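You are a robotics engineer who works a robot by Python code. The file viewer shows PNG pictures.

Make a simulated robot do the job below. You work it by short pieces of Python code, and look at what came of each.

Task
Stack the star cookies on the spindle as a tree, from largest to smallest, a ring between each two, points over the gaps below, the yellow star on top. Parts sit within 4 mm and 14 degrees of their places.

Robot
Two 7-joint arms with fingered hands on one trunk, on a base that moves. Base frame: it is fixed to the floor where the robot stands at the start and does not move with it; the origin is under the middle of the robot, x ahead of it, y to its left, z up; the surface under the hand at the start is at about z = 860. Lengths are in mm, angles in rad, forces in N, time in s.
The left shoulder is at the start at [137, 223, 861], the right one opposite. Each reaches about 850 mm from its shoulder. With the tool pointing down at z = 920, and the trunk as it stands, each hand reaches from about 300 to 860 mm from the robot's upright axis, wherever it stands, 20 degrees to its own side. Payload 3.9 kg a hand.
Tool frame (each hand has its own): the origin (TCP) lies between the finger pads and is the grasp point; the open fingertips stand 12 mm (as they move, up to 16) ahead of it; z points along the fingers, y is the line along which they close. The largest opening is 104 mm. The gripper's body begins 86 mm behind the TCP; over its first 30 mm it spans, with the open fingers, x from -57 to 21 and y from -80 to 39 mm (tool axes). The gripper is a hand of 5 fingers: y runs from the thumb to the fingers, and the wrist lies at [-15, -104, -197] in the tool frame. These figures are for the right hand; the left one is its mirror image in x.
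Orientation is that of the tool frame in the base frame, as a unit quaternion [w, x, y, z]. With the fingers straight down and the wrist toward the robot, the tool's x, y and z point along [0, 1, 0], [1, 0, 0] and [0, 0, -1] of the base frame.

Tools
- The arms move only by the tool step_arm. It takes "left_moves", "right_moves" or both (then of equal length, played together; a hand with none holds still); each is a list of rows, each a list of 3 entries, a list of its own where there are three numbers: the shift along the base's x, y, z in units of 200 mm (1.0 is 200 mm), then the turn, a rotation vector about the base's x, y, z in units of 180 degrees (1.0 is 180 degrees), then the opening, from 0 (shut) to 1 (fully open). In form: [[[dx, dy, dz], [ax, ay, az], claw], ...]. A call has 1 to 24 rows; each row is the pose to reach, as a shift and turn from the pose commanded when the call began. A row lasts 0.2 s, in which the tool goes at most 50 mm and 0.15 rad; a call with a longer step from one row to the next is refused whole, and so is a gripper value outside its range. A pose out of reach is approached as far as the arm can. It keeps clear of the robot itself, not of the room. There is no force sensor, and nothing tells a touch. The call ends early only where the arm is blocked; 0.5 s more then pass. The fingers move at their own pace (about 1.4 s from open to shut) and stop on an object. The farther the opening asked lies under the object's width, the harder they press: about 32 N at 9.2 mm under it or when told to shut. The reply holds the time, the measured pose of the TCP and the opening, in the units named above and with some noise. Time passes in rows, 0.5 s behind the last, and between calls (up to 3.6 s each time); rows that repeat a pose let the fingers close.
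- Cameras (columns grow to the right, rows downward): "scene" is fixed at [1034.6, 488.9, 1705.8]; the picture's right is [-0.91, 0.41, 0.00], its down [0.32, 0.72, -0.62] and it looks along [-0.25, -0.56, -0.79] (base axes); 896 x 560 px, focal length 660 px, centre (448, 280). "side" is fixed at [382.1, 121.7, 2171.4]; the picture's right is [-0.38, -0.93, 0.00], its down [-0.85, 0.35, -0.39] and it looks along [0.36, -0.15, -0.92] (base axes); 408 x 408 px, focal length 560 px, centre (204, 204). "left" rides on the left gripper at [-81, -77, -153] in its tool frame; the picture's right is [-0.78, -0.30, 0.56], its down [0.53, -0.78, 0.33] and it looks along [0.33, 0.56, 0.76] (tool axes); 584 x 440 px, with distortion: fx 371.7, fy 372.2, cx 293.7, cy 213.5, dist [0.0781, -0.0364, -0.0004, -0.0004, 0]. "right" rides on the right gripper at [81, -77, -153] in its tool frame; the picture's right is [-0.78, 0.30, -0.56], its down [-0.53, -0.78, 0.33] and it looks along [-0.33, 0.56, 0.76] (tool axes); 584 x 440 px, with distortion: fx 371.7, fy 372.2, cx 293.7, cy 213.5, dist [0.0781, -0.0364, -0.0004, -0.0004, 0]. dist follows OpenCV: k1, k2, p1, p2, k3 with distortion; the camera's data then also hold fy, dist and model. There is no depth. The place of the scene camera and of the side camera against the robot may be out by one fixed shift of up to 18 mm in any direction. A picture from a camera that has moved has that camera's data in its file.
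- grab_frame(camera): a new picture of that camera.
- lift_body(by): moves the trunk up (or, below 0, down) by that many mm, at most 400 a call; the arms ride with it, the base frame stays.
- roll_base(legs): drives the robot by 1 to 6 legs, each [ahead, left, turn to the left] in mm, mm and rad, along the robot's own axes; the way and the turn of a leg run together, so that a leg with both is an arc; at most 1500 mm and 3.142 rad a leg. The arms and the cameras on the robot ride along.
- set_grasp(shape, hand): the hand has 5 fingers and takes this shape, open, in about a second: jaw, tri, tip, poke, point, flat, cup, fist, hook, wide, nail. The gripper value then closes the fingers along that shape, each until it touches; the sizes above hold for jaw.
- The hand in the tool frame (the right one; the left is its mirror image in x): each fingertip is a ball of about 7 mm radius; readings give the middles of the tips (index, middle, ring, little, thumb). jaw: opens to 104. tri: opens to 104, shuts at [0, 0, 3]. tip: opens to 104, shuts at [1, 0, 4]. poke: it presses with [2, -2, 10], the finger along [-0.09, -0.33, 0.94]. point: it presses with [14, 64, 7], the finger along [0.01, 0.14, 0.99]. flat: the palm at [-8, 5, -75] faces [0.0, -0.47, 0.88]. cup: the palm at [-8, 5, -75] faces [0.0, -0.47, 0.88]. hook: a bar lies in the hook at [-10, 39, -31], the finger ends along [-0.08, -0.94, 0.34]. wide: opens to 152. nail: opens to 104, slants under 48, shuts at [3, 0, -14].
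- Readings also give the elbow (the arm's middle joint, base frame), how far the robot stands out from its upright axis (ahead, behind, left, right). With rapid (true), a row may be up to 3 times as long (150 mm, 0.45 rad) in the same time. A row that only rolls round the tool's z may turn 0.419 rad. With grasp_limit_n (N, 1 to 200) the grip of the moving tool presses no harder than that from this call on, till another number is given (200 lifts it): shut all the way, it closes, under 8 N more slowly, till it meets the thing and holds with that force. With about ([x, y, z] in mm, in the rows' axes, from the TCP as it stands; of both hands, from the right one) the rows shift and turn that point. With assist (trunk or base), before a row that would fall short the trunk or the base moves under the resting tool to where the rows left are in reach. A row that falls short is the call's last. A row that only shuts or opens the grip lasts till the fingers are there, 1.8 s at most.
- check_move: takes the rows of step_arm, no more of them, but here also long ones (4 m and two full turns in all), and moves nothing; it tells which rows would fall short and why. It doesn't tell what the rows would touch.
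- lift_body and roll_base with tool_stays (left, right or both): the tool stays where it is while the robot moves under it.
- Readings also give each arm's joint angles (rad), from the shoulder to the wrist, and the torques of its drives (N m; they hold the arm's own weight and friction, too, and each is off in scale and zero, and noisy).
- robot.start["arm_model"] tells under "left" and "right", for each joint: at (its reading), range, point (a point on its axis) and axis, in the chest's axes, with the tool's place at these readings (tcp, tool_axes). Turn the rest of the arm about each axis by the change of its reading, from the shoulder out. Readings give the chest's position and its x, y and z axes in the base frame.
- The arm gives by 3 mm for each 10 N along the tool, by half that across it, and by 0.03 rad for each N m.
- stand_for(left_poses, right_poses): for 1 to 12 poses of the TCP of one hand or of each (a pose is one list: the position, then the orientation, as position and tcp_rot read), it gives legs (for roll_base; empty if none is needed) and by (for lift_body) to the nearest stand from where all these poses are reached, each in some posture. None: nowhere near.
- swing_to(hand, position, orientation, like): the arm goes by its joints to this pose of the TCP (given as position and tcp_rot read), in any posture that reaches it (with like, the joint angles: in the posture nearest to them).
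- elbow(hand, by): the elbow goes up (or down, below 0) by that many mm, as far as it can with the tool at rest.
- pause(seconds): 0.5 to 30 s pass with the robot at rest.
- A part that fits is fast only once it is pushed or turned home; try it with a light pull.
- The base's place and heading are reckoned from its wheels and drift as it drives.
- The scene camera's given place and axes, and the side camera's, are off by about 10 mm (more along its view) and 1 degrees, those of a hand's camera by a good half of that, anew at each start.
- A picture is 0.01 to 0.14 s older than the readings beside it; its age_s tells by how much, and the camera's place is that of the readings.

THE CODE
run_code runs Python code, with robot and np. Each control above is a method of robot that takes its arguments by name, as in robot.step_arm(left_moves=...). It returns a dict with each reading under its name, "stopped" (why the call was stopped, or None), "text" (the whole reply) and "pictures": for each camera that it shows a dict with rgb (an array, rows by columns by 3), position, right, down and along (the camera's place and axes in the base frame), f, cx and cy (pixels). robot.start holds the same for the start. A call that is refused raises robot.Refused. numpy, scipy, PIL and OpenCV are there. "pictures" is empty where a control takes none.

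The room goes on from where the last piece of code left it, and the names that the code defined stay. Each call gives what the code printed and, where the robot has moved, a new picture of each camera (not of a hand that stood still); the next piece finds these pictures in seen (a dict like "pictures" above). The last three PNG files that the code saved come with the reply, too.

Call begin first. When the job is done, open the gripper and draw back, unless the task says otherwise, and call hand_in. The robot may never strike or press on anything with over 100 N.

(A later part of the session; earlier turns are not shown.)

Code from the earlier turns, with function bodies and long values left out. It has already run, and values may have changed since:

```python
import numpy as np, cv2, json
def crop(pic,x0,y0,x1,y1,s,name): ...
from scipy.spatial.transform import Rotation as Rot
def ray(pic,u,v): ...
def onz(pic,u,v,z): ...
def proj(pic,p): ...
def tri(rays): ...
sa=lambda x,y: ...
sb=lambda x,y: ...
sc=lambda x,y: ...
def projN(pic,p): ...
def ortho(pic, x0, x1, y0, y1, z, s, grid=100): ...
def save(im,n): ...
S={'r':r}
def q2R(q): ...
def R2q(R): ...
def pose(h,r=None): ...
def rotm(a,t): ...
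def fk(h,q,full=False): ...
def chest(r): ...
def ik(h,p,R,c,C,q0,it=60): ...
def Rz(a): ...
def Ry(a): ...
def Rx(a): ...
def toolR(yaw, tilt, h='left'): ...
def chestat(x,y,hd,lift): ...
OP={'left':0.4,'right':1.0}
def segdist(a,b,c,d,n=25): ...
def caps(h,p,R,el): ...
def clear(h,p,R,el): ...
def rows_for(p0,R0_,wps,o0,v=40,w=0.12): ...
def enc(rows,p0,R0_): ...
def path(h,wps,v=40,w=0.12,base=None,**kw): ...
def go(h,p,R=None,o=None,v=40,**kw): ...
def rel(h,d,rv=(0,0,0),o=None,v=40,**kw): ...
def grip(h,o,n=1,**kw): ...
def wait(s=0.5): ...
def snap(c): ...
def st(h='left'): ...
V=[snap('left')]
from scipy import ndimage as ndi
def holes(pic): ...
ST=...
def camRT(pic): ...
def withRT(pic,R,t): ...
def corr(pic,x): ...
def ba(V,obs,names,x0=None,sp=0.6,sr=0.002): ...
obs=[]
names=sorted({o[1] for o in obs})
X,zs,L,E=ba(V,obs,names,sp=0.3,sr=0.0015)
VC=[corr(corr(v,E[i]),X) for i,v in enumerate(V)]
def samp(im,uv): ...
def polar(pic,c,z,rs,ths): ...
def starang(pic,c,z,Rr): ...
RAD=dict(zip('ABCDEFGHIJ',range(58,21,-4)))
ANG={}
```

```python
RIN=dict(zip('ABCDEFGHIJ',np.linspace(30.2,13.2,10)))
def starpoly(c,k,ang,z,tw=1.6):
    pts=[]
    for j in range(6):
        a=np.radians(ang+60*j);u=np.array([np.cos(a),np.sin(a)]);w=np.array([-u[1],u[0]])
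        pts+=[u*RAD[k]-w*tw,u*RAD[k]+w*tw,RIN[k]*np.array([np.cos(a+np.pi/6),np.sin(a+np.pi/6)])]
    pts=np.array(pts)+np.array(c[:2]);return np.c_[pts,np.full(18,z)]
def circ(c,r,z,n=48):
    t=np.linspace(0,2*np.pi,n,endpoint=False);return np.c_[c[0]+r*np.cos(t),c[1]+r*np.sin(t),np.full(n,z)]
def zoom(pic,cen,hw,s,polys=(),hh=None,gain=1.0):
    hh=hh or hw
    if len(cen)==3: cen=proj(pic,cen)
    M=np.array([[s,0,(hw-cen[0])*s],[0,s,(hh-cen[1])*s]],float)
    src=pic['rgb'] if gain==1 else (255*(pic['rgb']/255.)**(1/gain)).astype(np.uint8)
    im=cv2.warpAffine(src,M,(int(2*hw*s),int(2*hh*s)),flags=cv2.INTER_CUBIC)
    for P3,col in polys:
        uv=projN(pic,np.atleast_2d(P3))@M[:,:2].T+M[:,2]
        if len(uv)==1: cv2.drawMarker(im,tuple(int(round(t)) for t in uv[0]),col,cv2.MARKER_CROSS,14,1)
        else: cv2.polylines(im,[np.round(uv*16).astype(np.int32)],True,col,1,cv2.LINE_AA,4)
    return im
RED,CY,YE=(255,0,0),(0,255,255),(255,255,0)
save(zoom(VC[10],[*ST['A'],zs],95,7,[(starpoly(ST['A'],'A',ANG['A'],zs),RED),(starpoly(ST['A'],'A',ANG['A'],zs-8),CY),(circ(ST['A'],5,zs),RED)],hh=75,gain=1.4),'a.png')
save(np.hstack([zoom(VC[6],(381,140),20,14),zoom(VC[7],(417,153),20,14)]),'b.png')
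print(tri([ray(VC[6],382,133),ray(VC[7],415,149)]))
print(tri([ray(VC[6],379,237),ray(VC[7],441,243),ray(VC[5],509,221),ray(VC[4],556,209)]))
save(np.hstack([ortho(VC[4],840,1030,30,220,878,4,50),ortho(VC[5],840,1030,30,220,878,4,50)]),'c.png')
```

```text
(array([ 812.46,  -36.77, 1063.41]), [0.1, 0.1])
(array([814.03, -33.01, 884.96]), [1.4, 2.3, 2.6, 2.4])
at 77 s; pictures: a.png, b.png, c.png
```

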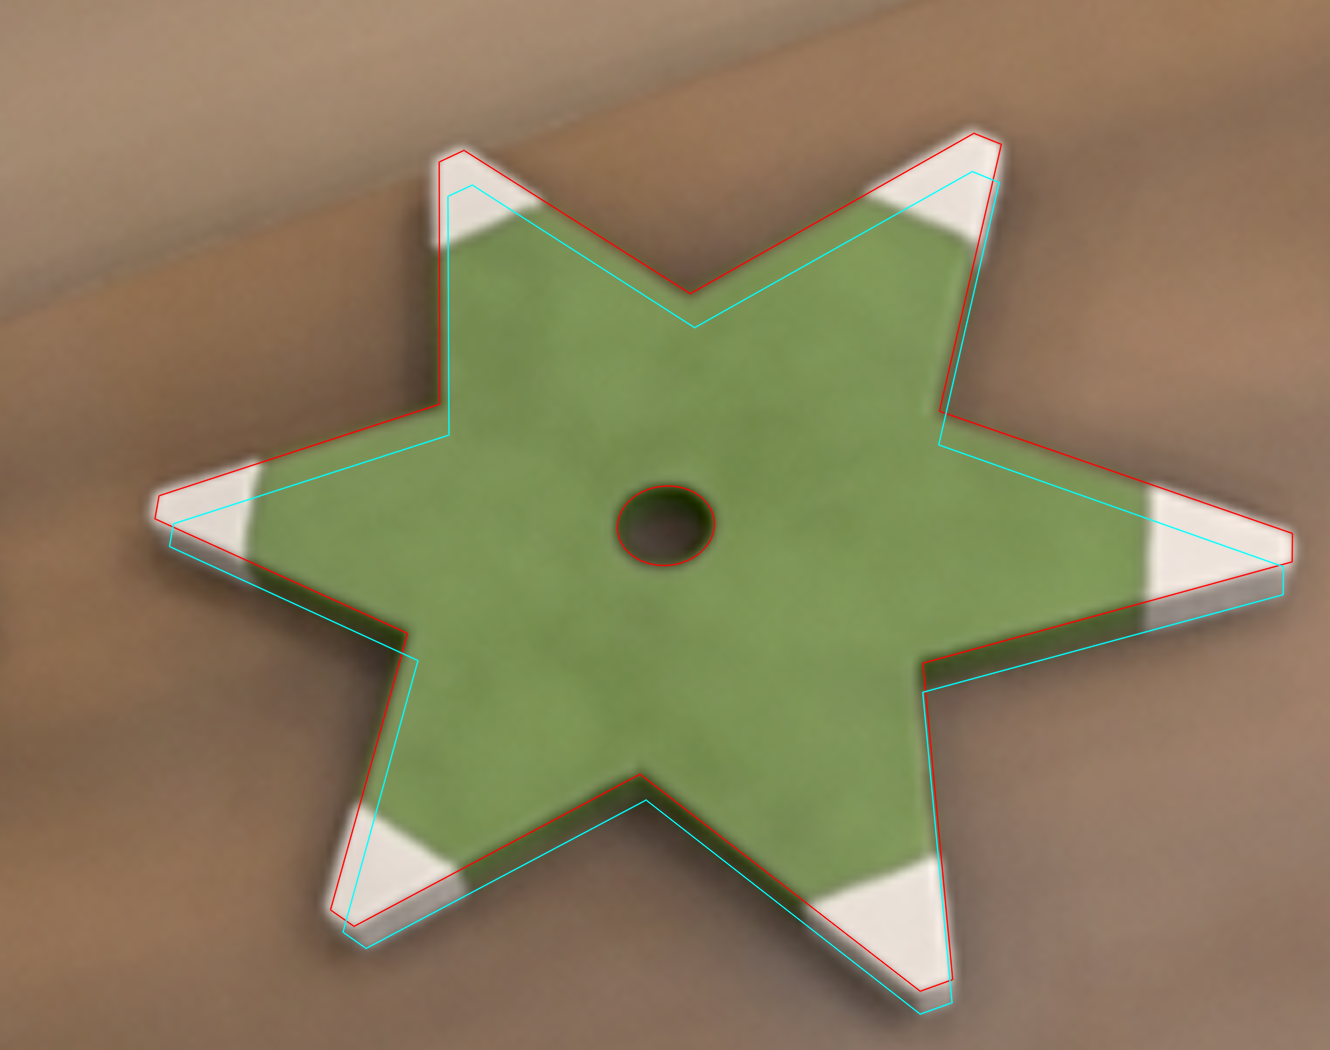

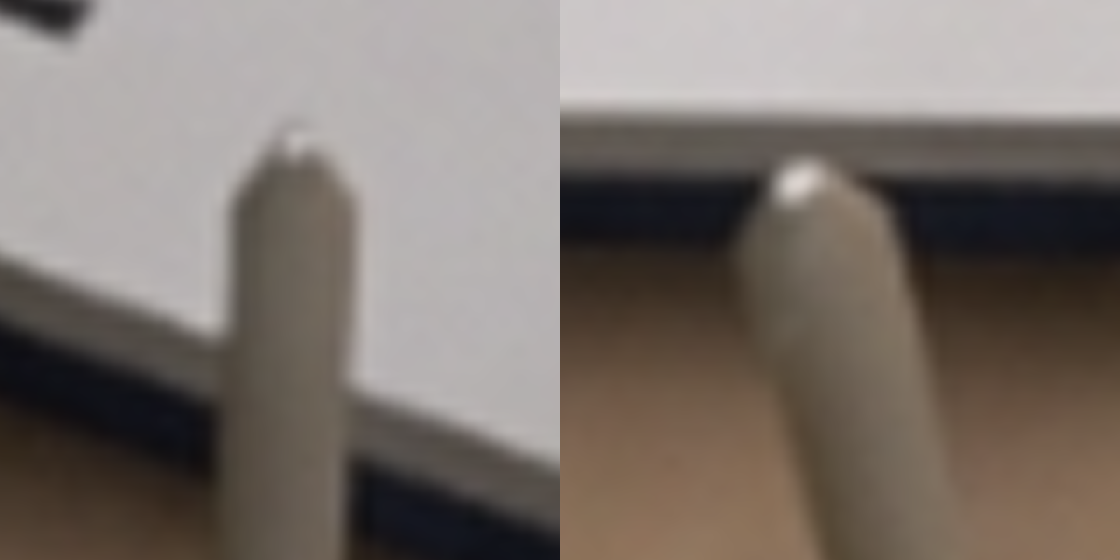

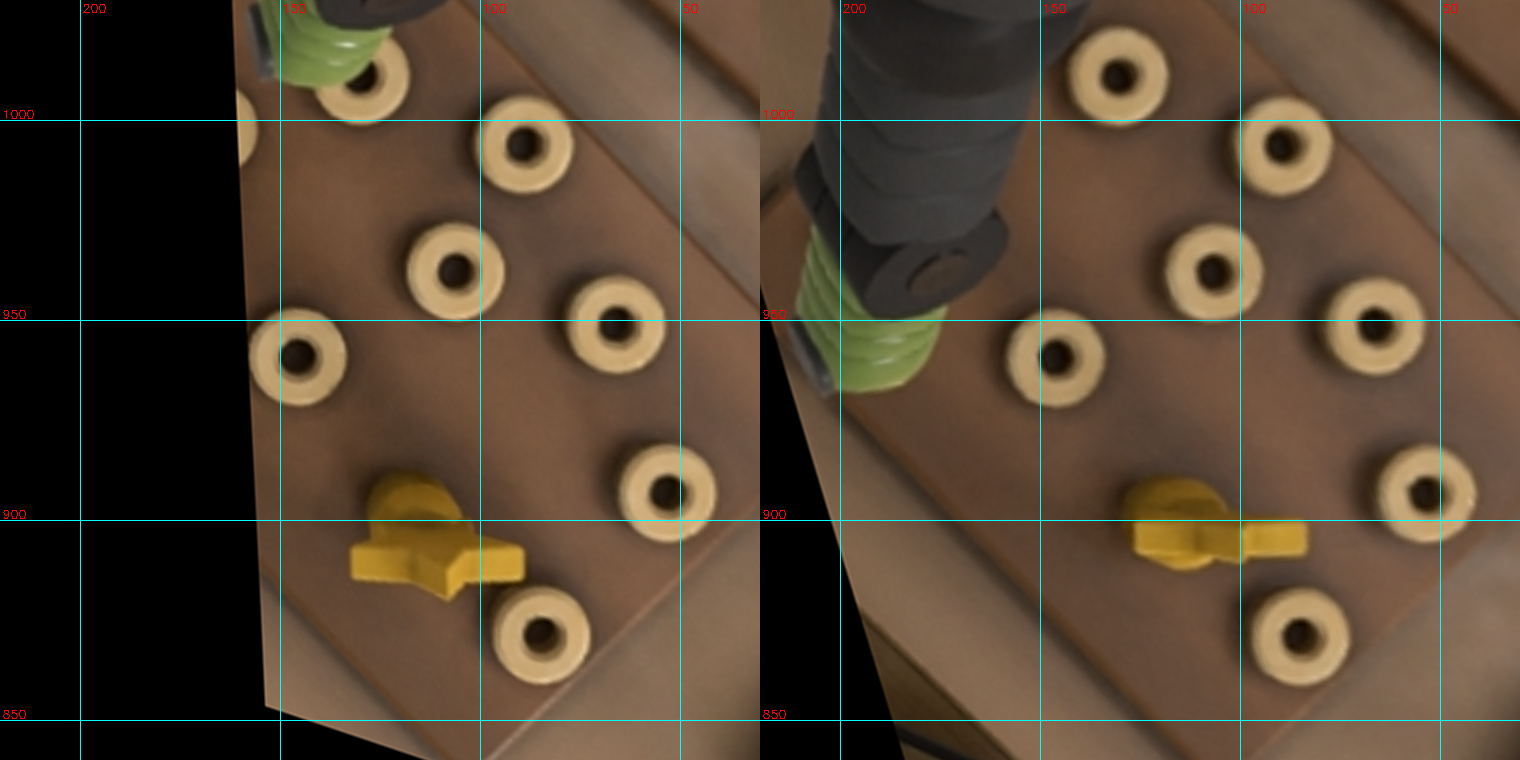

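```python
SP=np.array([812.5,-36.8,1064.])
def cam_in_tool(pic,h):
    p,R=pose(h,pic['r']);Rc,t=camRT(pic);return R.T@Rc,R.T@(t-p)
ms=[cam_in_tool(v,'left') for v in V]
RcL=Rot.from_matrix([m[0] for m in ms]).mean().as_matrix();tcL=np.mean([m[1] for m in ms],0);print(RcL,tcL,np.std([m[1] for m in ms],0))
pr=snap('right');RcR,tcR=cam_in_tool(pr,'right');print(RcR,tcR)
c,C=chest(S['r']);qR=np.array(S['r']['right_joint angles'])
tv=np.array([.7071,.7071,0]);nv=np.array([.7071,-.7071,0])
def lookR(cam,tgt,u,v,roll):
    d=tgt-cam;d/=np.linalg.norm(d);a=RcR@np.array([(u-293.7)/371.7,(v-213.5)/372,1]);a/=np.linalg.norm(a)
    Ra=Rot.align_vectors([d,[0,0,1]],[a,[1,0,0]],weights=[1e6,1])[0].as_matrix()
    R=rotm(d,np.radians(roll))@Ra;return cam-R@tcR,R
for dn in (-80,0):
  cam=SP-300*tv+dn*nv+[0,0,40]
  for roll in range(-60,181,20):
    p,R=lookR(cam,SP-[0,0,75],170,190,roll)
    q,e,mg,el=ik('right',p,R,c,C,qR,80);w=p+R@[-15,-104,-197]
    f=lambda a:np.array([a@nv,a@tv,a[2]]).round()
    print(dn,roll,'e%.3f mg%.2f'%(e,mg),'tcp',f(p),'wrist',f(w),'el',f(el),q)
```

```text
[[-0.78  0.53  0.33]
 [-0.3  -0.78  0.56]
 [ 0.56  0.33  0.76]] [ -81.59  -76.21 -152.14] [0.89 0.84 0.55]
[[-0.78 -0.53 -0.34]
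 [ 0.3  -0.78  0.56]
 [-0.56  0.33  0.76]] [  81.01  -75.67 -151.  ]
-80 -60 e0.288 mg0.00 tcp [ 617.  374. 1005.] wrist [ 585.  164. 1073.] el [363.  22. 925.] [ 0.65  0.49 -0.46  1.87 -1.57  0.99 -3.  ]
-80 -40 e0.000 mg0.07 tcp [598. 373. 987.] wrist [ 560.  162. 1049.] el [341. -15. 937.] [ 0.61  0.63 -0.58  1.95 -1.56  0.81 -2.93]
-80 -20 e0.000 mg0.47 tcp [575. 375. 977.] wrist [ 530.  164. 1034.] el [339. -69. 998.] [ 0.78  0.86 -0.96  2.04 -1.54  0.48 -2.49]
-80 0 e0.000 mg0.36 tcp [550. 381. 975.] wrist [ 497.  171. 1029.] el [ 345.  -91. 1047.] [ 1.01  0.98 -1.31  2.16 -1.82  0.28 -1.8 ]
-80 20 e0.000 mg0.24 tcp [526. 390. 981.] wrist [ 465.  182. 1036.] el [317. -79. 994.] [ 0.69  0.91 -0.97  2.27 -2.03  0.54 -1.35]
-80 40 e0.000 mg0.13 tcp [507. 400. 995.] wrist [ 439.  195. 1053.] el [309. -66. 969.] [ 0.59  0.85 -0.85  2.38 -2.13  0.73 -0.91]
-80 60 e0.000 mg0.05 tcp [ 494.  411. 1014.] wrist [ 421.  210. 1078.] el [328. -60. 975.] [ 0.68  0.82 -0.9   2.46 -2.17  0.84 -0.43]
-80 80 e0.000 mg0.00 tcp [ 490.  421. 1038.] wrist [ 413.  223. 1108.] el [ 365.  -60. 1011.] [ 0.91  0.82 -1.04  2.51 -2.15  0.87  0.09]
-80 100 e0.000 mg0.01 tcp [ 494.  429. 1062.] wrist [ 417.  235. 1140.] el [ 400.  -59. 1067.] [ 1.2   0.82 -1.21  2.5  -2.05  0.81  0.56]
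-80 120 e0.000 mg0.07 tcp [ 507.  434. 1084.] wrist [ 432.  242. 1170.] el [ 418.  -58. 1126.] [ 1.47  0.81 -1.36  2.45 -1.89  0.68  0.92]
-80 140 e0.000 mg0.16 tcp [ 526.  436. 1101.] wrist [ 456.  245. 1194.] el [ 422.  -55. 1164.] [ 1.63  0.8  -1.44  2.35 -1.65  0.58  1.13]
-80 160 e0.397 mg0.00 tcp [ 550.  433. 1111.] wrist [ 487.  242. 1209.] el [ 392.  -23. 1322.] [ 2.33  0.67 -2.17  2.25 -2.86 -0.14 -3.  ]
-80 180 e1.705 mg0.00 tcp [ 575.  428. 1114.] wrist [ 520.  235. 1213.] el [ 469.   40. 1053.] [ 1.22  0.43 -0.71  2.06 -1.57  1.15 -3.  ]
0 -60 e0.615 mg0.00 tcp [ 662.  394. 1003.] wrist [ 684.  183. 1074.] el [427. 120. 940.] [ 0.83  0.16 -0.29  1.39 -1.55  1.43 -3.  ]
0 -40 e0.260 mg0.00 tcp [643. 387. 986.] wrist [ 661.  174. 1050.] el [400.  97. 919.] [ 0.72  0.23 -0.33  1.51 -1.55  1.35 -3.  ]
0 -20 e0.000 mg0.12 tcp [620. 383. 976.] wrist [ 631.  168. 1035.] el [375.  61. 913.] [ 0.65  0.36 -0.42  1.64 -1.51  1.23 -2.88]
0 0 e0.000 mg0.52 tcp [594. 383. 973.] wrist [ 598.  167. 1030.] el [358.  12. 928.] [ 0.64  0.53 -0.57  1.78 -1.46  1.06 -2.48]
0 20 e0.000 mg0.59 tcp [570. 385. 979.] wrist [ 564.  169. 1037.] el [360. -51. 992.] [ 0.83  0.78 -0.94  1.92 -1.32  0.76 -2.08]
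0 40 e0.000 mg0.46 tcp [548. 390. 993.] wrist [ 535.  176. 1053.] el [ 366.  -76. 1043.] [ 1.04  0.9  -1.22  2.05 -1.3   0.61 -1.63]
0 60 e0.000 mg0.36 tcp [ 533.  398. 1013.] wrist [ 514.  185. 1078.] el [ 371.  -82. 1066.] [ 1.15  0.93 -1.29  2.15 -1.37  0.61 -1.13]
0 80 e0.000 mg0.30 tcp [ 527.  407. 1036.] wrist [ 503.  197. 1109.] el [ 382.  -80. 1085.] [ 1.25  0.92 -1.32  2.21 -1.37  0.65 -0.67]
0 100 e0.000 mg0.30 tcp [ 529.  416. 1060.] wrist [ 504.  209. 1140.] el [ 398.  -73. 1106.] [ 1.37  0.88 -1.34  2.21 -1.29  0.69 -0.27]
0 120 e0.000 mg0.35 tcp [ 539.  424. 1082.] wrist [ 517.  220. 1170.] el [ 414.  -62. 1127.] [ 1.47  0.83 -1.35  2.16 -1.16  0.73  0.05]
0 140 e0.000 mg0.45 tcp [ 558.  431. 1099.] wrist [ 540.  229. 1194.] el [ 429.  -48. 1142.] [ 1.54  0.77 -1.35  2.07 -1.01  0.77  0.32]
0 160 e0.000 mg0.57 tcp [ 581.  435. 1109.] wrist [ 570.  235. 1209.] el [ 442.  -33. 1148.] [ 1.56  0.71 -1.33  1.94 -0.89  0.82  0.56]
0 180 e2.101 mg0.00 tcp [ 607.  436. 1112.] wrist [ 603.  237. 1214.] el [ 489.  159. 1028.] [ 1.16  0.04 -0.38  1.65 -1.55  1.63 -3.  ]
at 79 s; pictures: none, as the robot has not moved
```

```python
def pnp(pic,x=None):
    pc=corr(pic,X);o=[]
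    for cx,cy,a in holes(pic):
        p=onz(pc,cx,cy,zs);k=min(ST,key=lambda k:np.hypot(*(p[:2]-ST[k])))
        if np.hypot(*(p[:2]-ST[k]))<8:o.append(p[:2]-ST[k])
    return np.mean(o,0),len(o)
for i in range(8):
    if i<4: wait(1.0)
    else: grip('left',1.0)
    v=snap('left');print(S['r']['time_s'],pose('left')[0],S['r']['left_tcp_rot'],v['position'],cam_in_tool(v,'left')[1],S['r']['chest position'],np.array(holes(v)[2][:2]),pnp(v))
```

```text
82.4 [1150.2   88.5 1008.5] [0.06, 0.925, 0.338, -0.165] [1084.1  131.5 1178.9] [ -80.28  -75.58 -151.98] [394.7, 169.4, 1159.4] [305.7  195.21] (array([0.65, 1.43]), 6)
84.0 [1150.2   88.5 1008.5] [0.06, 0.925, 0.338, -0.165] [1084.1  131.5 1178.9] [ -80.28  -75.58 -151.98] [394.7, 169.4, 1159.4] [305.7  195.19] (array([0.65, 1.42]), 6)
85.4 [1150.2   88.5 1008.5] [0.06, 0.925, 0.338, -0.165] [1084.1  131.5 1178.9] [ -80.28  -75.58 -151.98] [394.7, 169.4, 1159.4] [305.7  195.19] (array([0.64, 1.41]), 6)
86.9 [1150.1   88.5 1008.5] [0.06, 0.925, 0.338, -0.165] [1084.1  131.5 1178.9] [ -80.21  -75.51 -152.01] [394.7, 169.4, 1159.4] [305.71 195.2 ] (array([0.65, 1.42]), 6)
87.6 [1150.2   88.5 1008.5] [0.06, 0.925, 0.338, -0.165] [1084.1  131.5 1178.9] [ -80.28  -75.58 -151.98] [394.7, 169.4, 1159.4] [305.7  195.22] (array([0.64, 1.44]), 6)
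88.5 [1150.2   88.5 1008.5] [0.06, 0.925, 0.338, -0.165] [1084.1  131.5 1178.9] [ -80.28  -75.58 -151.98] [394.7, 169.4, 1159.4] [305.7  195.18] (array([0.65, 1.42]), 6)
89.3 [1150.2   88.5 1008.5] [0.06, 0.925, 0.338, -0.165] [1084.1  131.5 1178.9] [ -80.28  -75.58 -151.98] [394.7, 169.4, 1159.4] [305.7 195.2] (array([0.64, 1.43]), 6)
90.3 [1150.1   88.5 1008.5] [0.06, 0.925, 0.338, -0.165] [1084.1  131.5 1178.9] [ -80.21  -75.51 -152.01] [394.7, 169.4, 1159.4] [305.68 195.18] (array([0.64, 1.41]), 6)
at 91 s; pictures: scene, side
```

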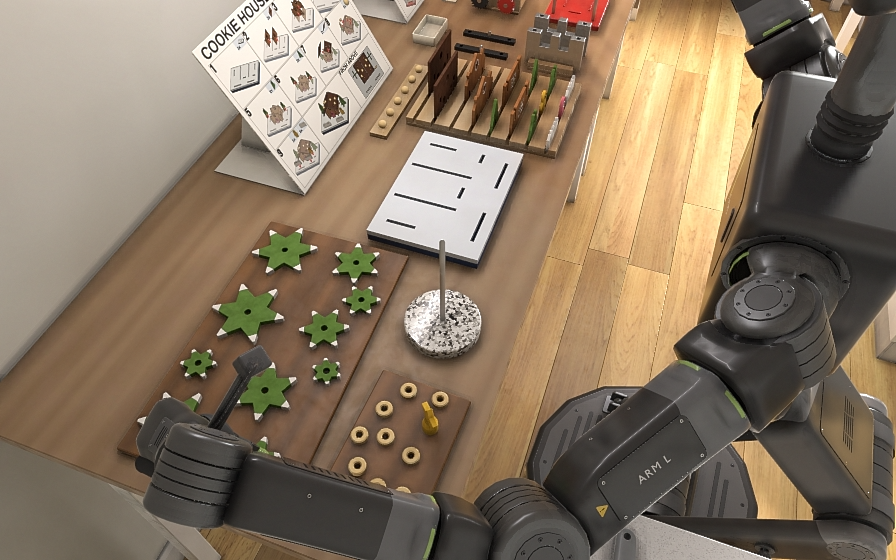

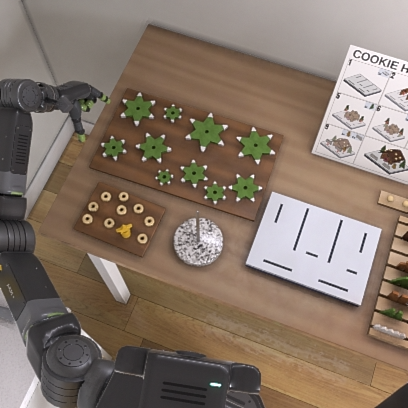

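```python
cam=SP-350*tv-20*nv+[0,0,40]
pR,RR=lookR(cam,SP-[0,0,70],170,200,125)
q,e,mg,el=ik('right',pR,RR,c,C,qR,80);print(pR,pR@nv,pR@tv,q,e,mg,el)
S['r']=robot.set_grasp(shape='fist',hand='right')
p0,R_=pose('right')
rows=rows_for(p0,R_,[(pR+[0,0,120]-40*tv,RR,1.0),(pR,RR,1.0)],1.0,60,0.2)
print(len(rows));print(robot.check_move(right_moves=enc(rows,p0,R_))['text'])
```

```text
[ 645.6  -108.89 1093.32] 533.4988692572839 379.5070290810421 [ 1.47  1.   -1.33  2.23 -1.04  0.71  0.05] 4.127973069912534e-16 0.27876857883457307 [ 194.36 -330.94 1133.42]
17
every row is in reach
right fingertips at the last pose, as now bent (base frame): [[596.0, -139.0, 1091.0], [591.0, -128.0, 1100.0], [581.0, -120.0, 1110.0], [574.0, -112.0, 1117.0], [630.0, -121.0, 1063.0]]
at 94 s; pictures: scene, right, side
```

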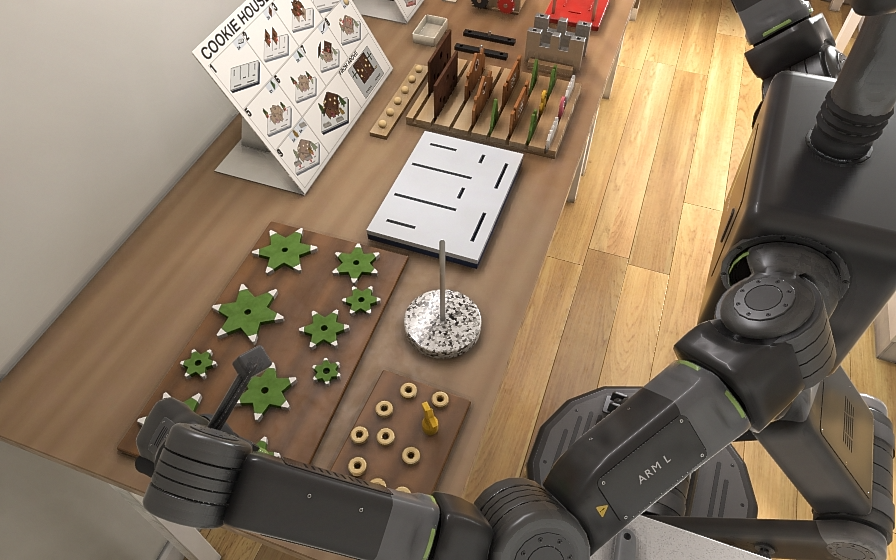

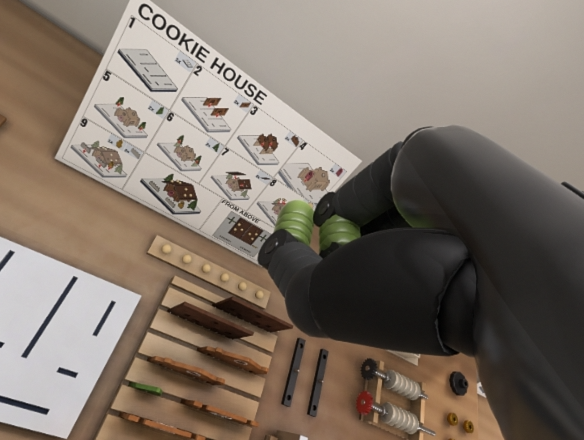

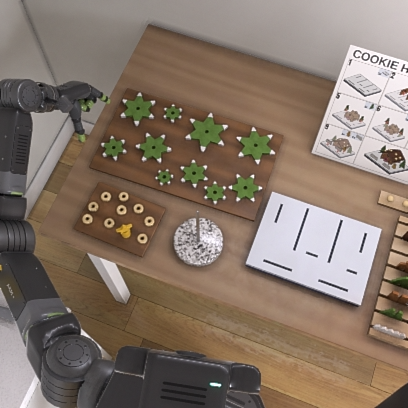

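```python
zs_=[(round((p+R@tcR)[2]),round((p+R@[-15,-104,-197])[2])) for p,R,o in rows];print(zs_)
if min(min(z) for z in zs_)>1080:
    path('right',[(pR+[0,0,120]-40*tv,RR,1.0),(pR,RR,1.0)]);wait(0.7);st('right');st('left')
```

```text
[(1543, 1584), (1540, 1577), (1533, 1567), (1522, 1554), (1506, 1538), (1486, 1518), (1461, 1495), (1433, 1470), (1402, 1443), (1368, 1414), (1332, 1384), (1296, 1354), (1259, 1325), (1224, 1296), (1184, 1256), (1144, 1216), (1104, 1176)]
right [ 644.6 -110.9 1093.1] w 96.1 q [ 2.03  0.98 -1.96  2.24 -0.57  0.48 -0.34] el [190.4, -330.7, 1224.6] chest [394.4, 167.5, 1155.6] {'fore': 350, 'wrist': 265, 'cam': 325, 'hand': 190}
left [1150.1   88.6 1008.4] w 96.7 q [ 1.09  1.   -0.39  1.05  1.39 -1.44 -0.13] el [896.0, 353.5, 1079.6] chest [394.4, 167.5, 1155.6] {'fore': 333, 'wrist': 354, 'cam': 307, 'hand': 348}
at 104 s; pictures: scene, right, side
```

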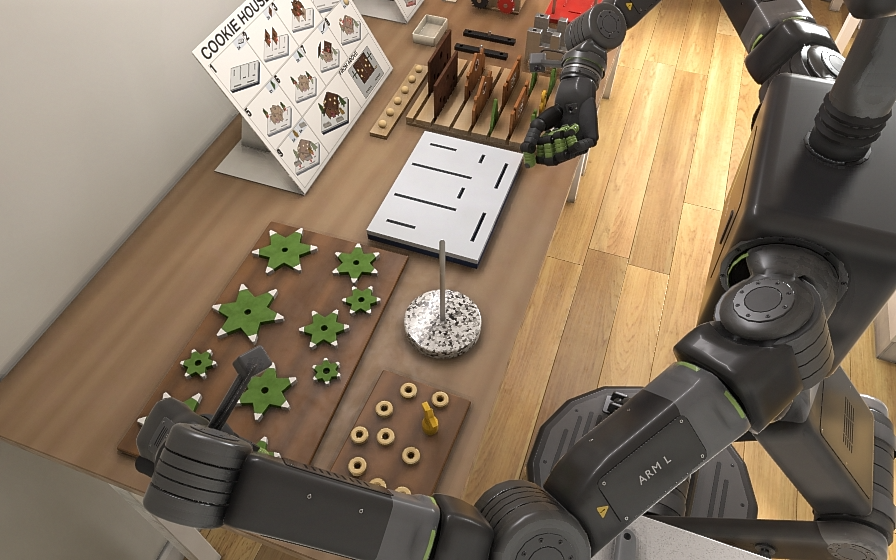

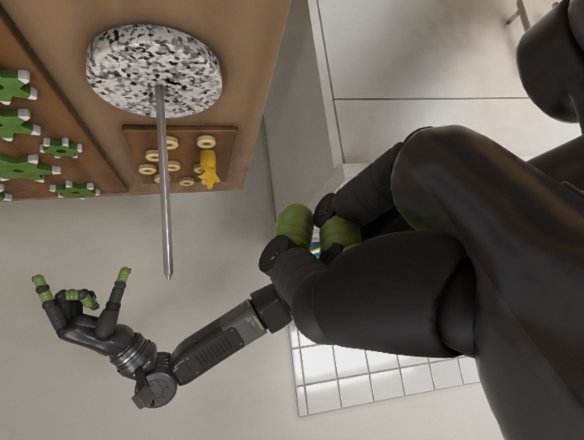

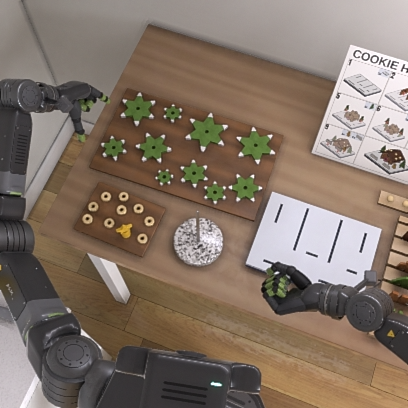

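```python
def poseC(pic):
    Rc,t=camRT(pic);R=Rc@RcL.T;return t-R@tcL,R
def vcam(pic,tgt,half,px):
    # upright virtual view of a picture, centred on a 3D point; half = half-width in mm at the point
    o=np.array(pic['position']);d=np.array(tgt,float)-o;D=np.linalg.norm(d);d/=D
    rr=np.cross(d,[0,0,1.]);rr/=np.linalg.norm(rr);dn=np.cross(d,rr)
    hw,hh=(half,half) if np.isscalar(half) else half
    W,H=int(2*hw*px),int(2*hh*px);f=D*px
    u,v=np.meshgrid(np.arange(W)-W/2,np.arange(H)-H/2)
    pts=o+(u[...,None]*rr+v[...,None]*dn+f*d)/px
    uv=projN(pic,pts).astype(np.float32)
    return dict(rgb=cv2.remap(pic['rgb'],uv[...,0],uv[...,1],cv2.INTER_CUBIC),position=o,right=rr,down=dn,along=d,f=f,cx=W/2,cy=H/2)
def draw(pic,polys,gain=1.0):
    H,W=pic['rgb'].shape[:2];return zoom(pic,(W/2,H/2),W/2,1,polys,H/2,gain)
go('left',[1000,30,1150],toolR(-60,25),0.55)
go('left',SP+[0,0,60],toolR(-60,25),0.55);wait(0.7);st();a1=snap('right');l1=snap('left')
go('left',SP+[0,0,60]+40*nv,toolR(-125,25),0.55);wait(0.7);st();a2=snap('right');l2=snap('left')
ims=[]
for a,l in((a1,l1),(a2,l2)):
    p,R=poseC(l);g=p+R@[0,0,3.5]
    ims.append(draw(vcam(a,g+[0,0,30],110,3.5),[(np.array([g,g+[0,0,190]]),RED),(circ(g,58,g[2]-7),CY),(SP,YE)],1.5))
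save(np.hstack(ims),'a.png');save(np.hstack([l1['rgb'],l2['rgb']]),'b.png')
```

```text
left [ 808.4  -31.1 1120.5] w 56.6 q [ 1.17  0.87 -0.45  2.12  1.45 -1.64  0.94] el [899.2, 313.0, 1074.1] chest [393.7, 169.2, 1157.2] {'fore': 210, 'wrist': 130, 'cam': 212, 'hand': 56}
left [ 844.4  -64.9 1126.4] w 56.6 q [ 1.5   0.59 -0.81  1.24  1.99 -1.89 -0.36] el [902.3, 206.2, 1135.4] chest [395.0, 167.3, 1157.3] {'fore': 179, 'wrist': 151, 'cam': 217, 'hand': 83}
at 114 s; pictures: scene, left, side, a.png, b.png
```

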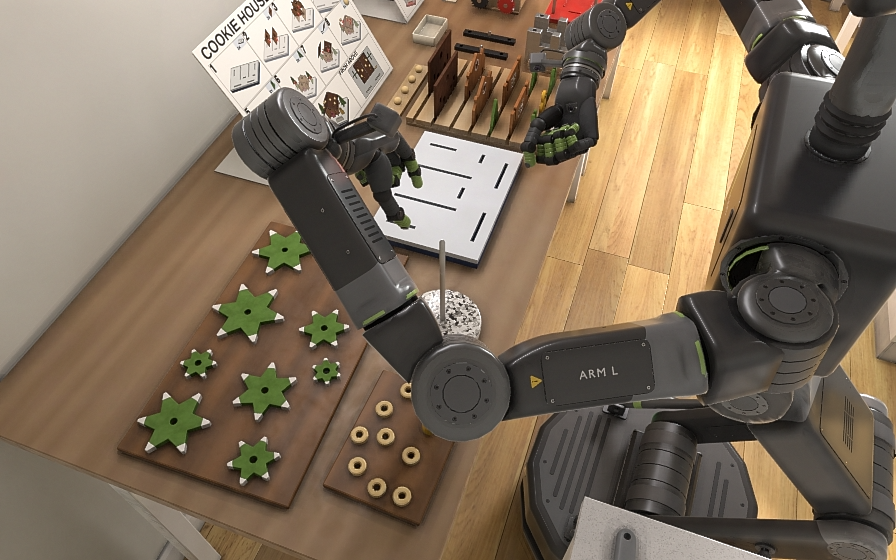

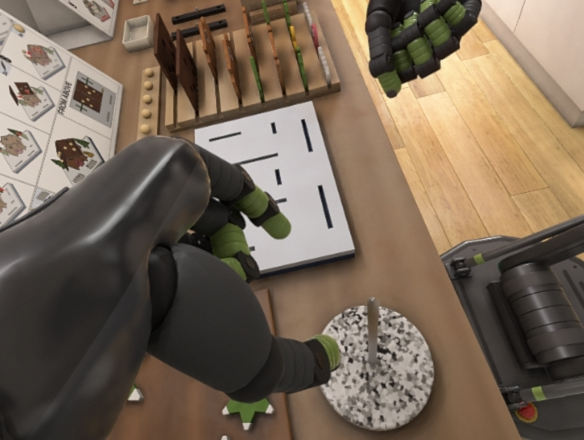

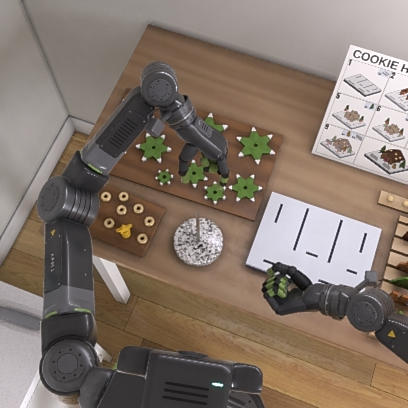

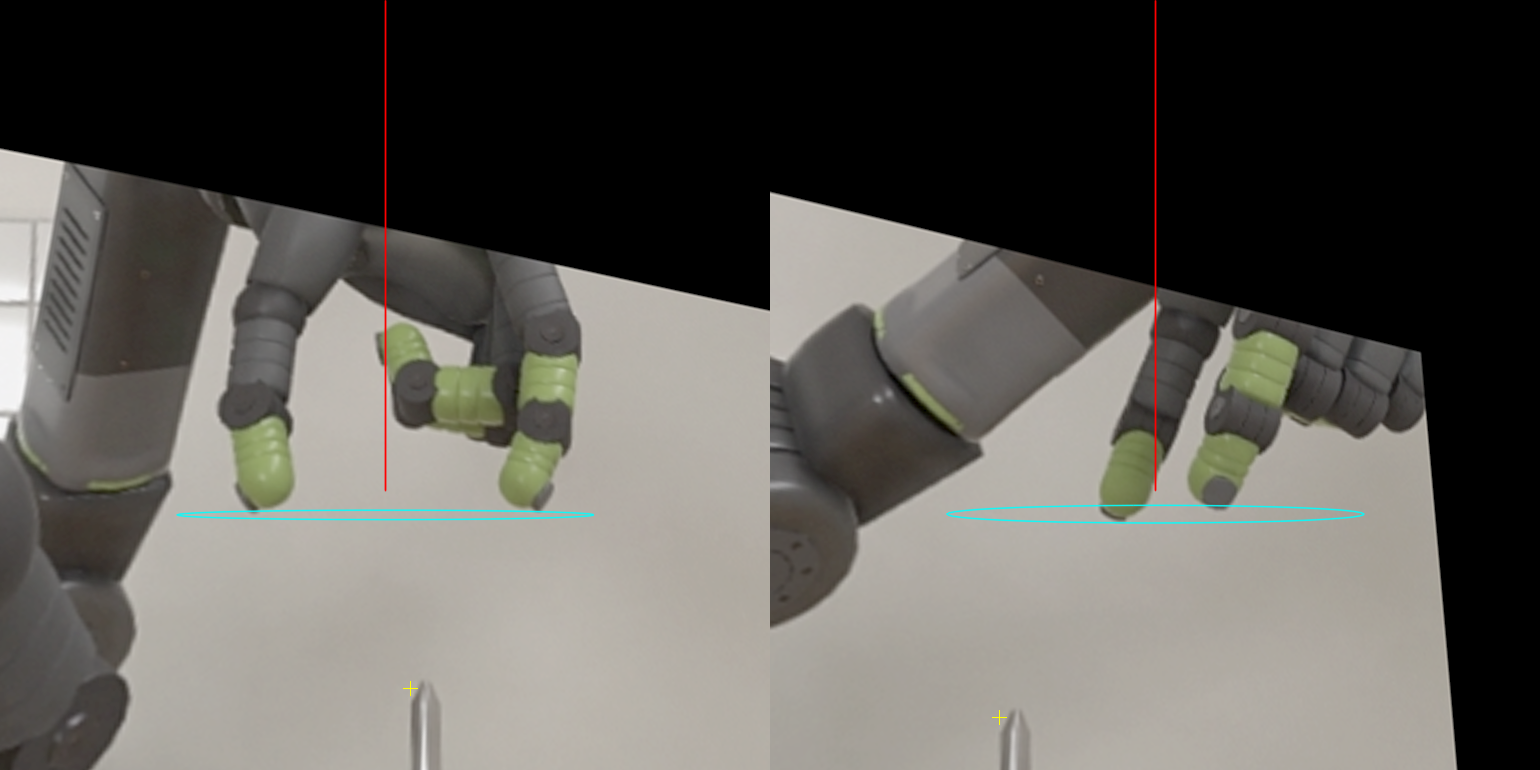

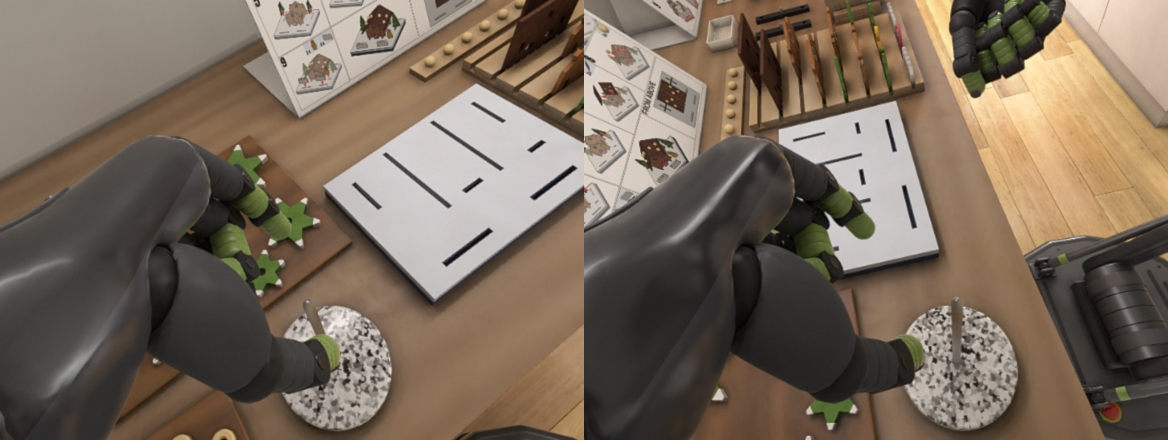

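```python
TILT=28;G0=np.array([0,0,3.5]);EST={}
def sync(t=0.5):
    if t: wait(t)
    v=snap('left');EST['left']=poseC(v);S['v']=v;return v
def mv(wps,v=40,w=0.12,**kw):
    # waypoints for the grasp point G: (g,R,opening[,speed])
    W=[(np.array(a[0],float)-a[1]@G0,a[1],OP['left'] if a[2] is None else a[2],*a[3:]) for a in wps]
    r=path('left',W,v,w,base=EST['left'],**kw)
    if r['stopped']: sync();raise RuntimeError('stopped: '+str(r['stopped']))
    EST['left']=(W[-1][0],W[-1][1]);return r
def gnow(): p,R=EST['left'];return p+R@G0
def fine(g,R,tol=0.4,n=3,rt=0.006,vb=False):
    for i in range(n+1):
        v=sync(0.5);e=np.array(g)-gnow();er=Rot.from_matrix(R@EST['left'][1].T).as_rotvec()
        if vb: print(' err',e,er*1000)
        if (np.linalg.norm(e)<tol and np.linalg.norm(er)<rt) or i==n: return v
        mv([(g,R,None)],v=10)
sync()
SV=[]
for yaw,d in [(-110,[0,0,25]),(-75,[0,0,25]),(-40,[0,0,25])]:
    R=toolR(yaw,TILT);mv([(SP+d,R,0.7)]);SV.append(fine(SP+d,R,vb=True));st()
save(np.hstack([zoom(corr(v,X),SP,30,8,[(SP,RED),(circ(SP,3.5,SP[2]-9),CY),(circ(SP,3.5,SP[2]-60),CY)],hh=45) for v in SV]),'a.png')
for v in SV: print(proj(corr(v,X),SP))
```

```text
err [-2.08 -0.32  2.95] [ 0.91  3.3  -1.85]
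 err [-1.4   0.14 -0.09] [ 1.4  3.2 -0.9]
 err [1.15 1.17 1.25] [-3.13 -7.13 -1.8 ]
 err [ 0.78 -0.86 -1.6 ] [-0.31  2.17 -0.93]
left [ 812.5  -36.4 1093.5] w 72.6 q [ 1.31  0.81 -0.75  1.63  1.99 -1.64 -0.04] el [907.0, 278.5, 1097.9] chest [394.2, 167.0, 1156.9] {'fore': 181, 'wrist': 104, 'cam': 185, 'hand': 32}
 err [ 2.29 -1.92 -0.15] [-2.1   1.46  9.18]
 err [-0.79 -0.13  0.69] [-1.3   1.78  0.87]
 err [-0.89 -0.26  0.7 ] [-1.47  1.69  0.6 ]
 err [ 0.57  1.19 -2.15] [ 2.94 -2.55 -5.98]
left [ 813.3  -36.9 1093.7] w 72.6 q [ 1.26  1.03 -0.75  1.99  1.71 -1.32  0.59] el [898.9, 350.8, 1104.1] chest [395.4, 167.5, 1158.9] {'fore': 191, 'wrist': 105, 'cam': 185, 'hand': 32}
 err [-0.46 -0.08  0.35] [2.36 4.34 0.51]
 err [ 1.04 -1.33  1.59] [-1.95 -4.73  0.6 ]
 err [ 0.46  1.13 -1.08] [ 2.7   2.82 -0.4 ]
 err [ 0.32  1.27 -1.26] [-3.16 -6.28  0.86]
left [ 813.4  -36.4 1091.7] w 72.6 q [ 1.32  1.07 -0.81  2.28  1.28 -1.44  1.41] el [901.4, 360.1, 1120.9] chest [395.3, 167.6, 1158.9] {'fore': 190, 'wrist': 103, 'cam': 183, 'hand': 31}
[300.09 301.84]
[301.15 304.77]
[300.16 303.32]
at 129 s; pictures: scene, left, side, a.png
```

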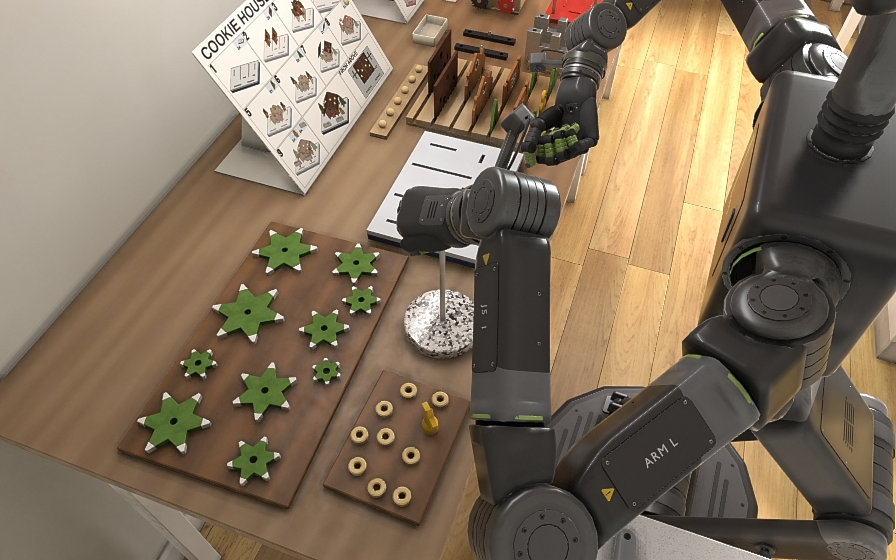

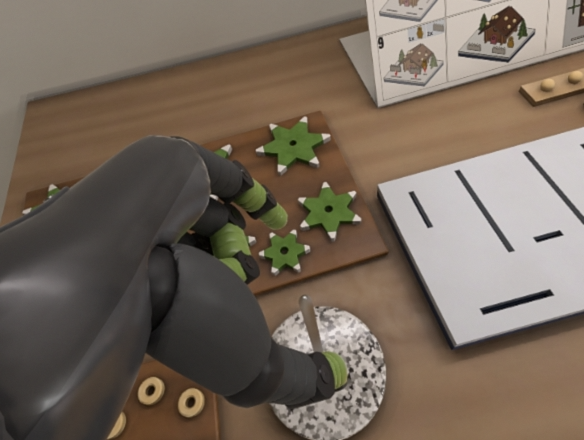

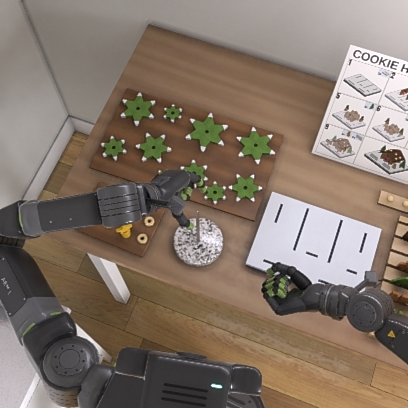

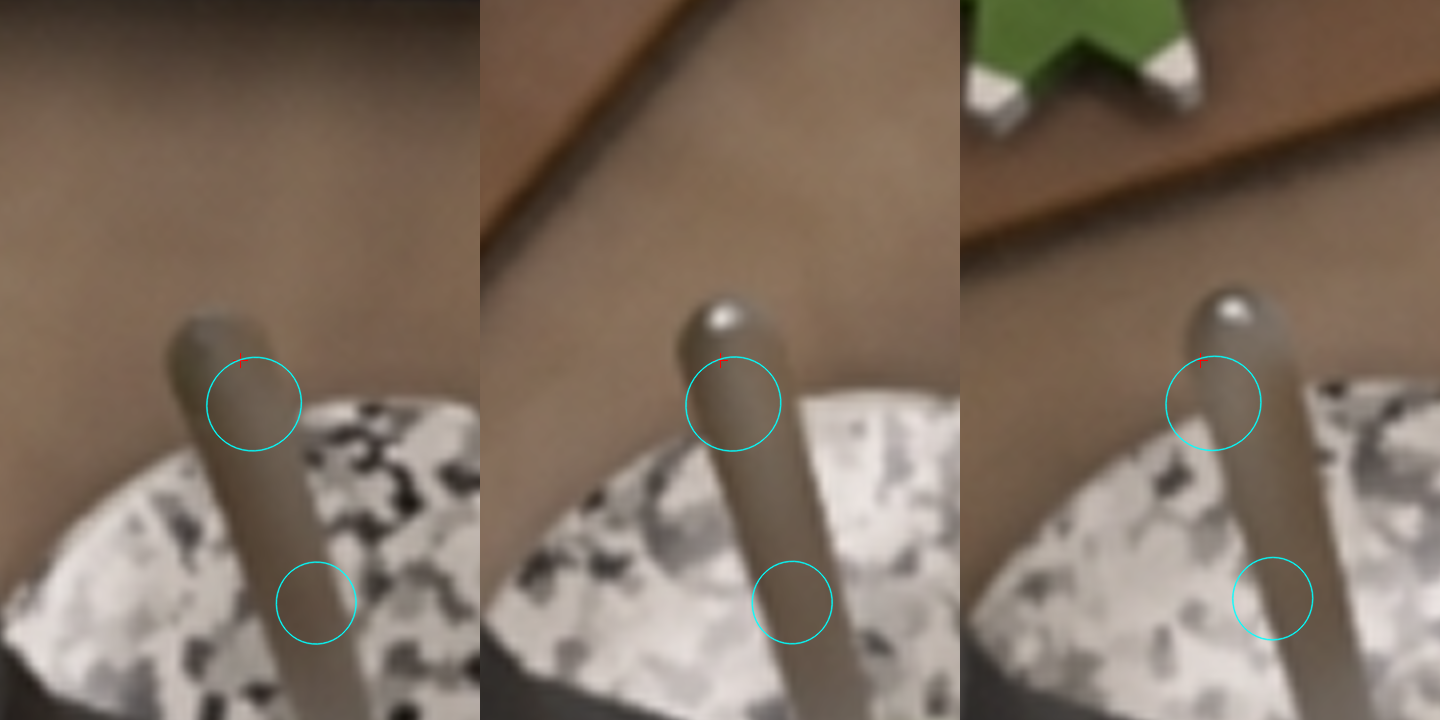

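```python
pts=[(300.09+(212-240)/8,301.84+(325-360)/8),(301.15+(725-720)/8,304.77+(318-360)/8),(300.16+(1234-1200)/8,303.32+(310-360)/8)]
print(tri([ray(corr(v,X),*p) for v,p in zip(SV,pts)]))
R=toolR(-75,TILT);mv([(SP+[0,0,30],R,0.7)]);sync(1.0);g0=gnow();print(g0-SP)
def raw(d,n=1):
    S['r']=robot.step_arm(left_moves=[[(np.array(d)/200).tolist(),[0,0,0],OP['left']]]*n)
for ax in range(2):
  tot=0
  for s in [0.5]*5+[-0.5]*5:
    d=np.zeros(3);d[ax]=s;tot+=s;raw(d);v=sync(0);a=gnow()-g0;v=sync(0.6)
    print(ax,tot,a,gnow()-g0,Rot.from_matrix(EST['left'][1]@R.T).as_rotvec()*1000,pnp(v))
```

```text
(array([ 812.29,  -40.82, 1062.7 ]), [0.2, 0.5, 0.7])
[ 0.08  0.41 30.45]
numpy/_core/fromnumeric.py:3860: RuntimeWarning: Mean of empty slice.
  return _methods._mean(a, axis=axis, dtype=dtype,
numpy/_core/_methods.py:144: RuntimeWarning: invalid value encountered in scalar divide
  ret = ret.dtype.type(ret / rcount)
0 0.5 [ 2.86  0.52 -1.23] [ 2.82  0.43 -1.34] [-3.8   2.24 -0.5 ] (np.float64(nan), 0)
0 1.0 [ 2.32  0.85 -0.92] [ 2.47  0.87 -0.92] [-5.36  2.39  0.56] (np.float64(nan), 0)
0 1.5 [ 2.19  0.84 -1.86] [ 2.15  0.76 -1.97] [-3.87  4.25  1.92] (np.float64(nan), 0)
0 2.0 [ 2.15  0.75 -1.96] [ 2.16  0.75 -1.96] [-3.94  4.16  1.82] (np.float64(nan), 0)
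0 2.5 [ 5.14  0.47 -0.31] [ 5.06  0.44 -0.2 ] [-5.58  1.92  0.62] (np.float64(nan), 0)
0 2.0 [ 2.63 -0.23 -0.2 ] [ 2.68 -0.33 -0.2 ] [-7.13  3.16  1.15] (np.float64(nan), 0)
0 1.5 [ 2.58 -0.33 -0.2 ] [ 2.58 -0.33 -0.2 ] [-7.13  3.13  1.05] (np.float64(nan), 0)
0 1.0 [ 3.35 -0.6  -0.35] [ 3.22 -0.73 -0.34] [-4.84  1.05  0.72] (np.float64(nan), 0)
0 0.5 [ 3.21 -0.74 -0.34] [ 3.23 -0.74 -0.33] [-4.88  1.    0.72] (np.float64(nan), 0)
0 0.0 [ 2.31 -0.06 -2.12] [ 2.3   0.06 -2.23] [-3.79  1.81  0.95] (np.float64(nan), 0)
1 0.5 [ 1.9   0.3  -2.94] [ 1.98  0.42 -2.95] [-3.88  3.18 -0.23] (np.float64(nan), 0)
1 1.0 [ 1.99  0.43 -2.95] [ 1.98  0.4  -2.94] [-3.95  3.15 -0.28] (np.float64(nan), 0)
1 1.5 [-0.22  0.65 -0.75] [-0.15  0.78 -0.77] [-5.85  1.31  0.41] (np.float64(nan), 0)
1 2.0 [ 1.2   2.53 -1.98] [ 1.19  2.65 -2.09] [-3.29  3.13  1.19] (np.float64(nan), 0)
1 2.5 [0.65 2.56 0.36] [0.75 2.44 0.37] [-4.31  3.87 -0.25] (np.float64(nan), 0)
1 2.0 [ 1.08  2.37 -0.34] [ 1.1   2.35 -0.23] [-3.92  2.18  1.83] (np.float64(nan), 0)
1 1.5 [ 1.1   2.35 -0.33] [ 1.1   2.35 -0.33] [-3.92  2.21  1.87] (np.float64(nan), 0)
1 1.0 [ 0.75  1.76 -1.22] [ 0.62  1.82 -1.11] [-2.83  2.13  0.59] (np.float64(nan), 0)
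1 0.5 [-0.48 -1.23 -2.72] [-0.42 -1.25 -2.51] [-4.29  2.58 -0.2 ] (np.float64(nan), 0)
1 0.0 [ 1.6  -1.11 -2.87] [ 1.63 -1.14 -2.75] [-3.47  1.7  -1.68] (np.float64(nan), 0)
at 153 s; pictures: scene, left, side
```

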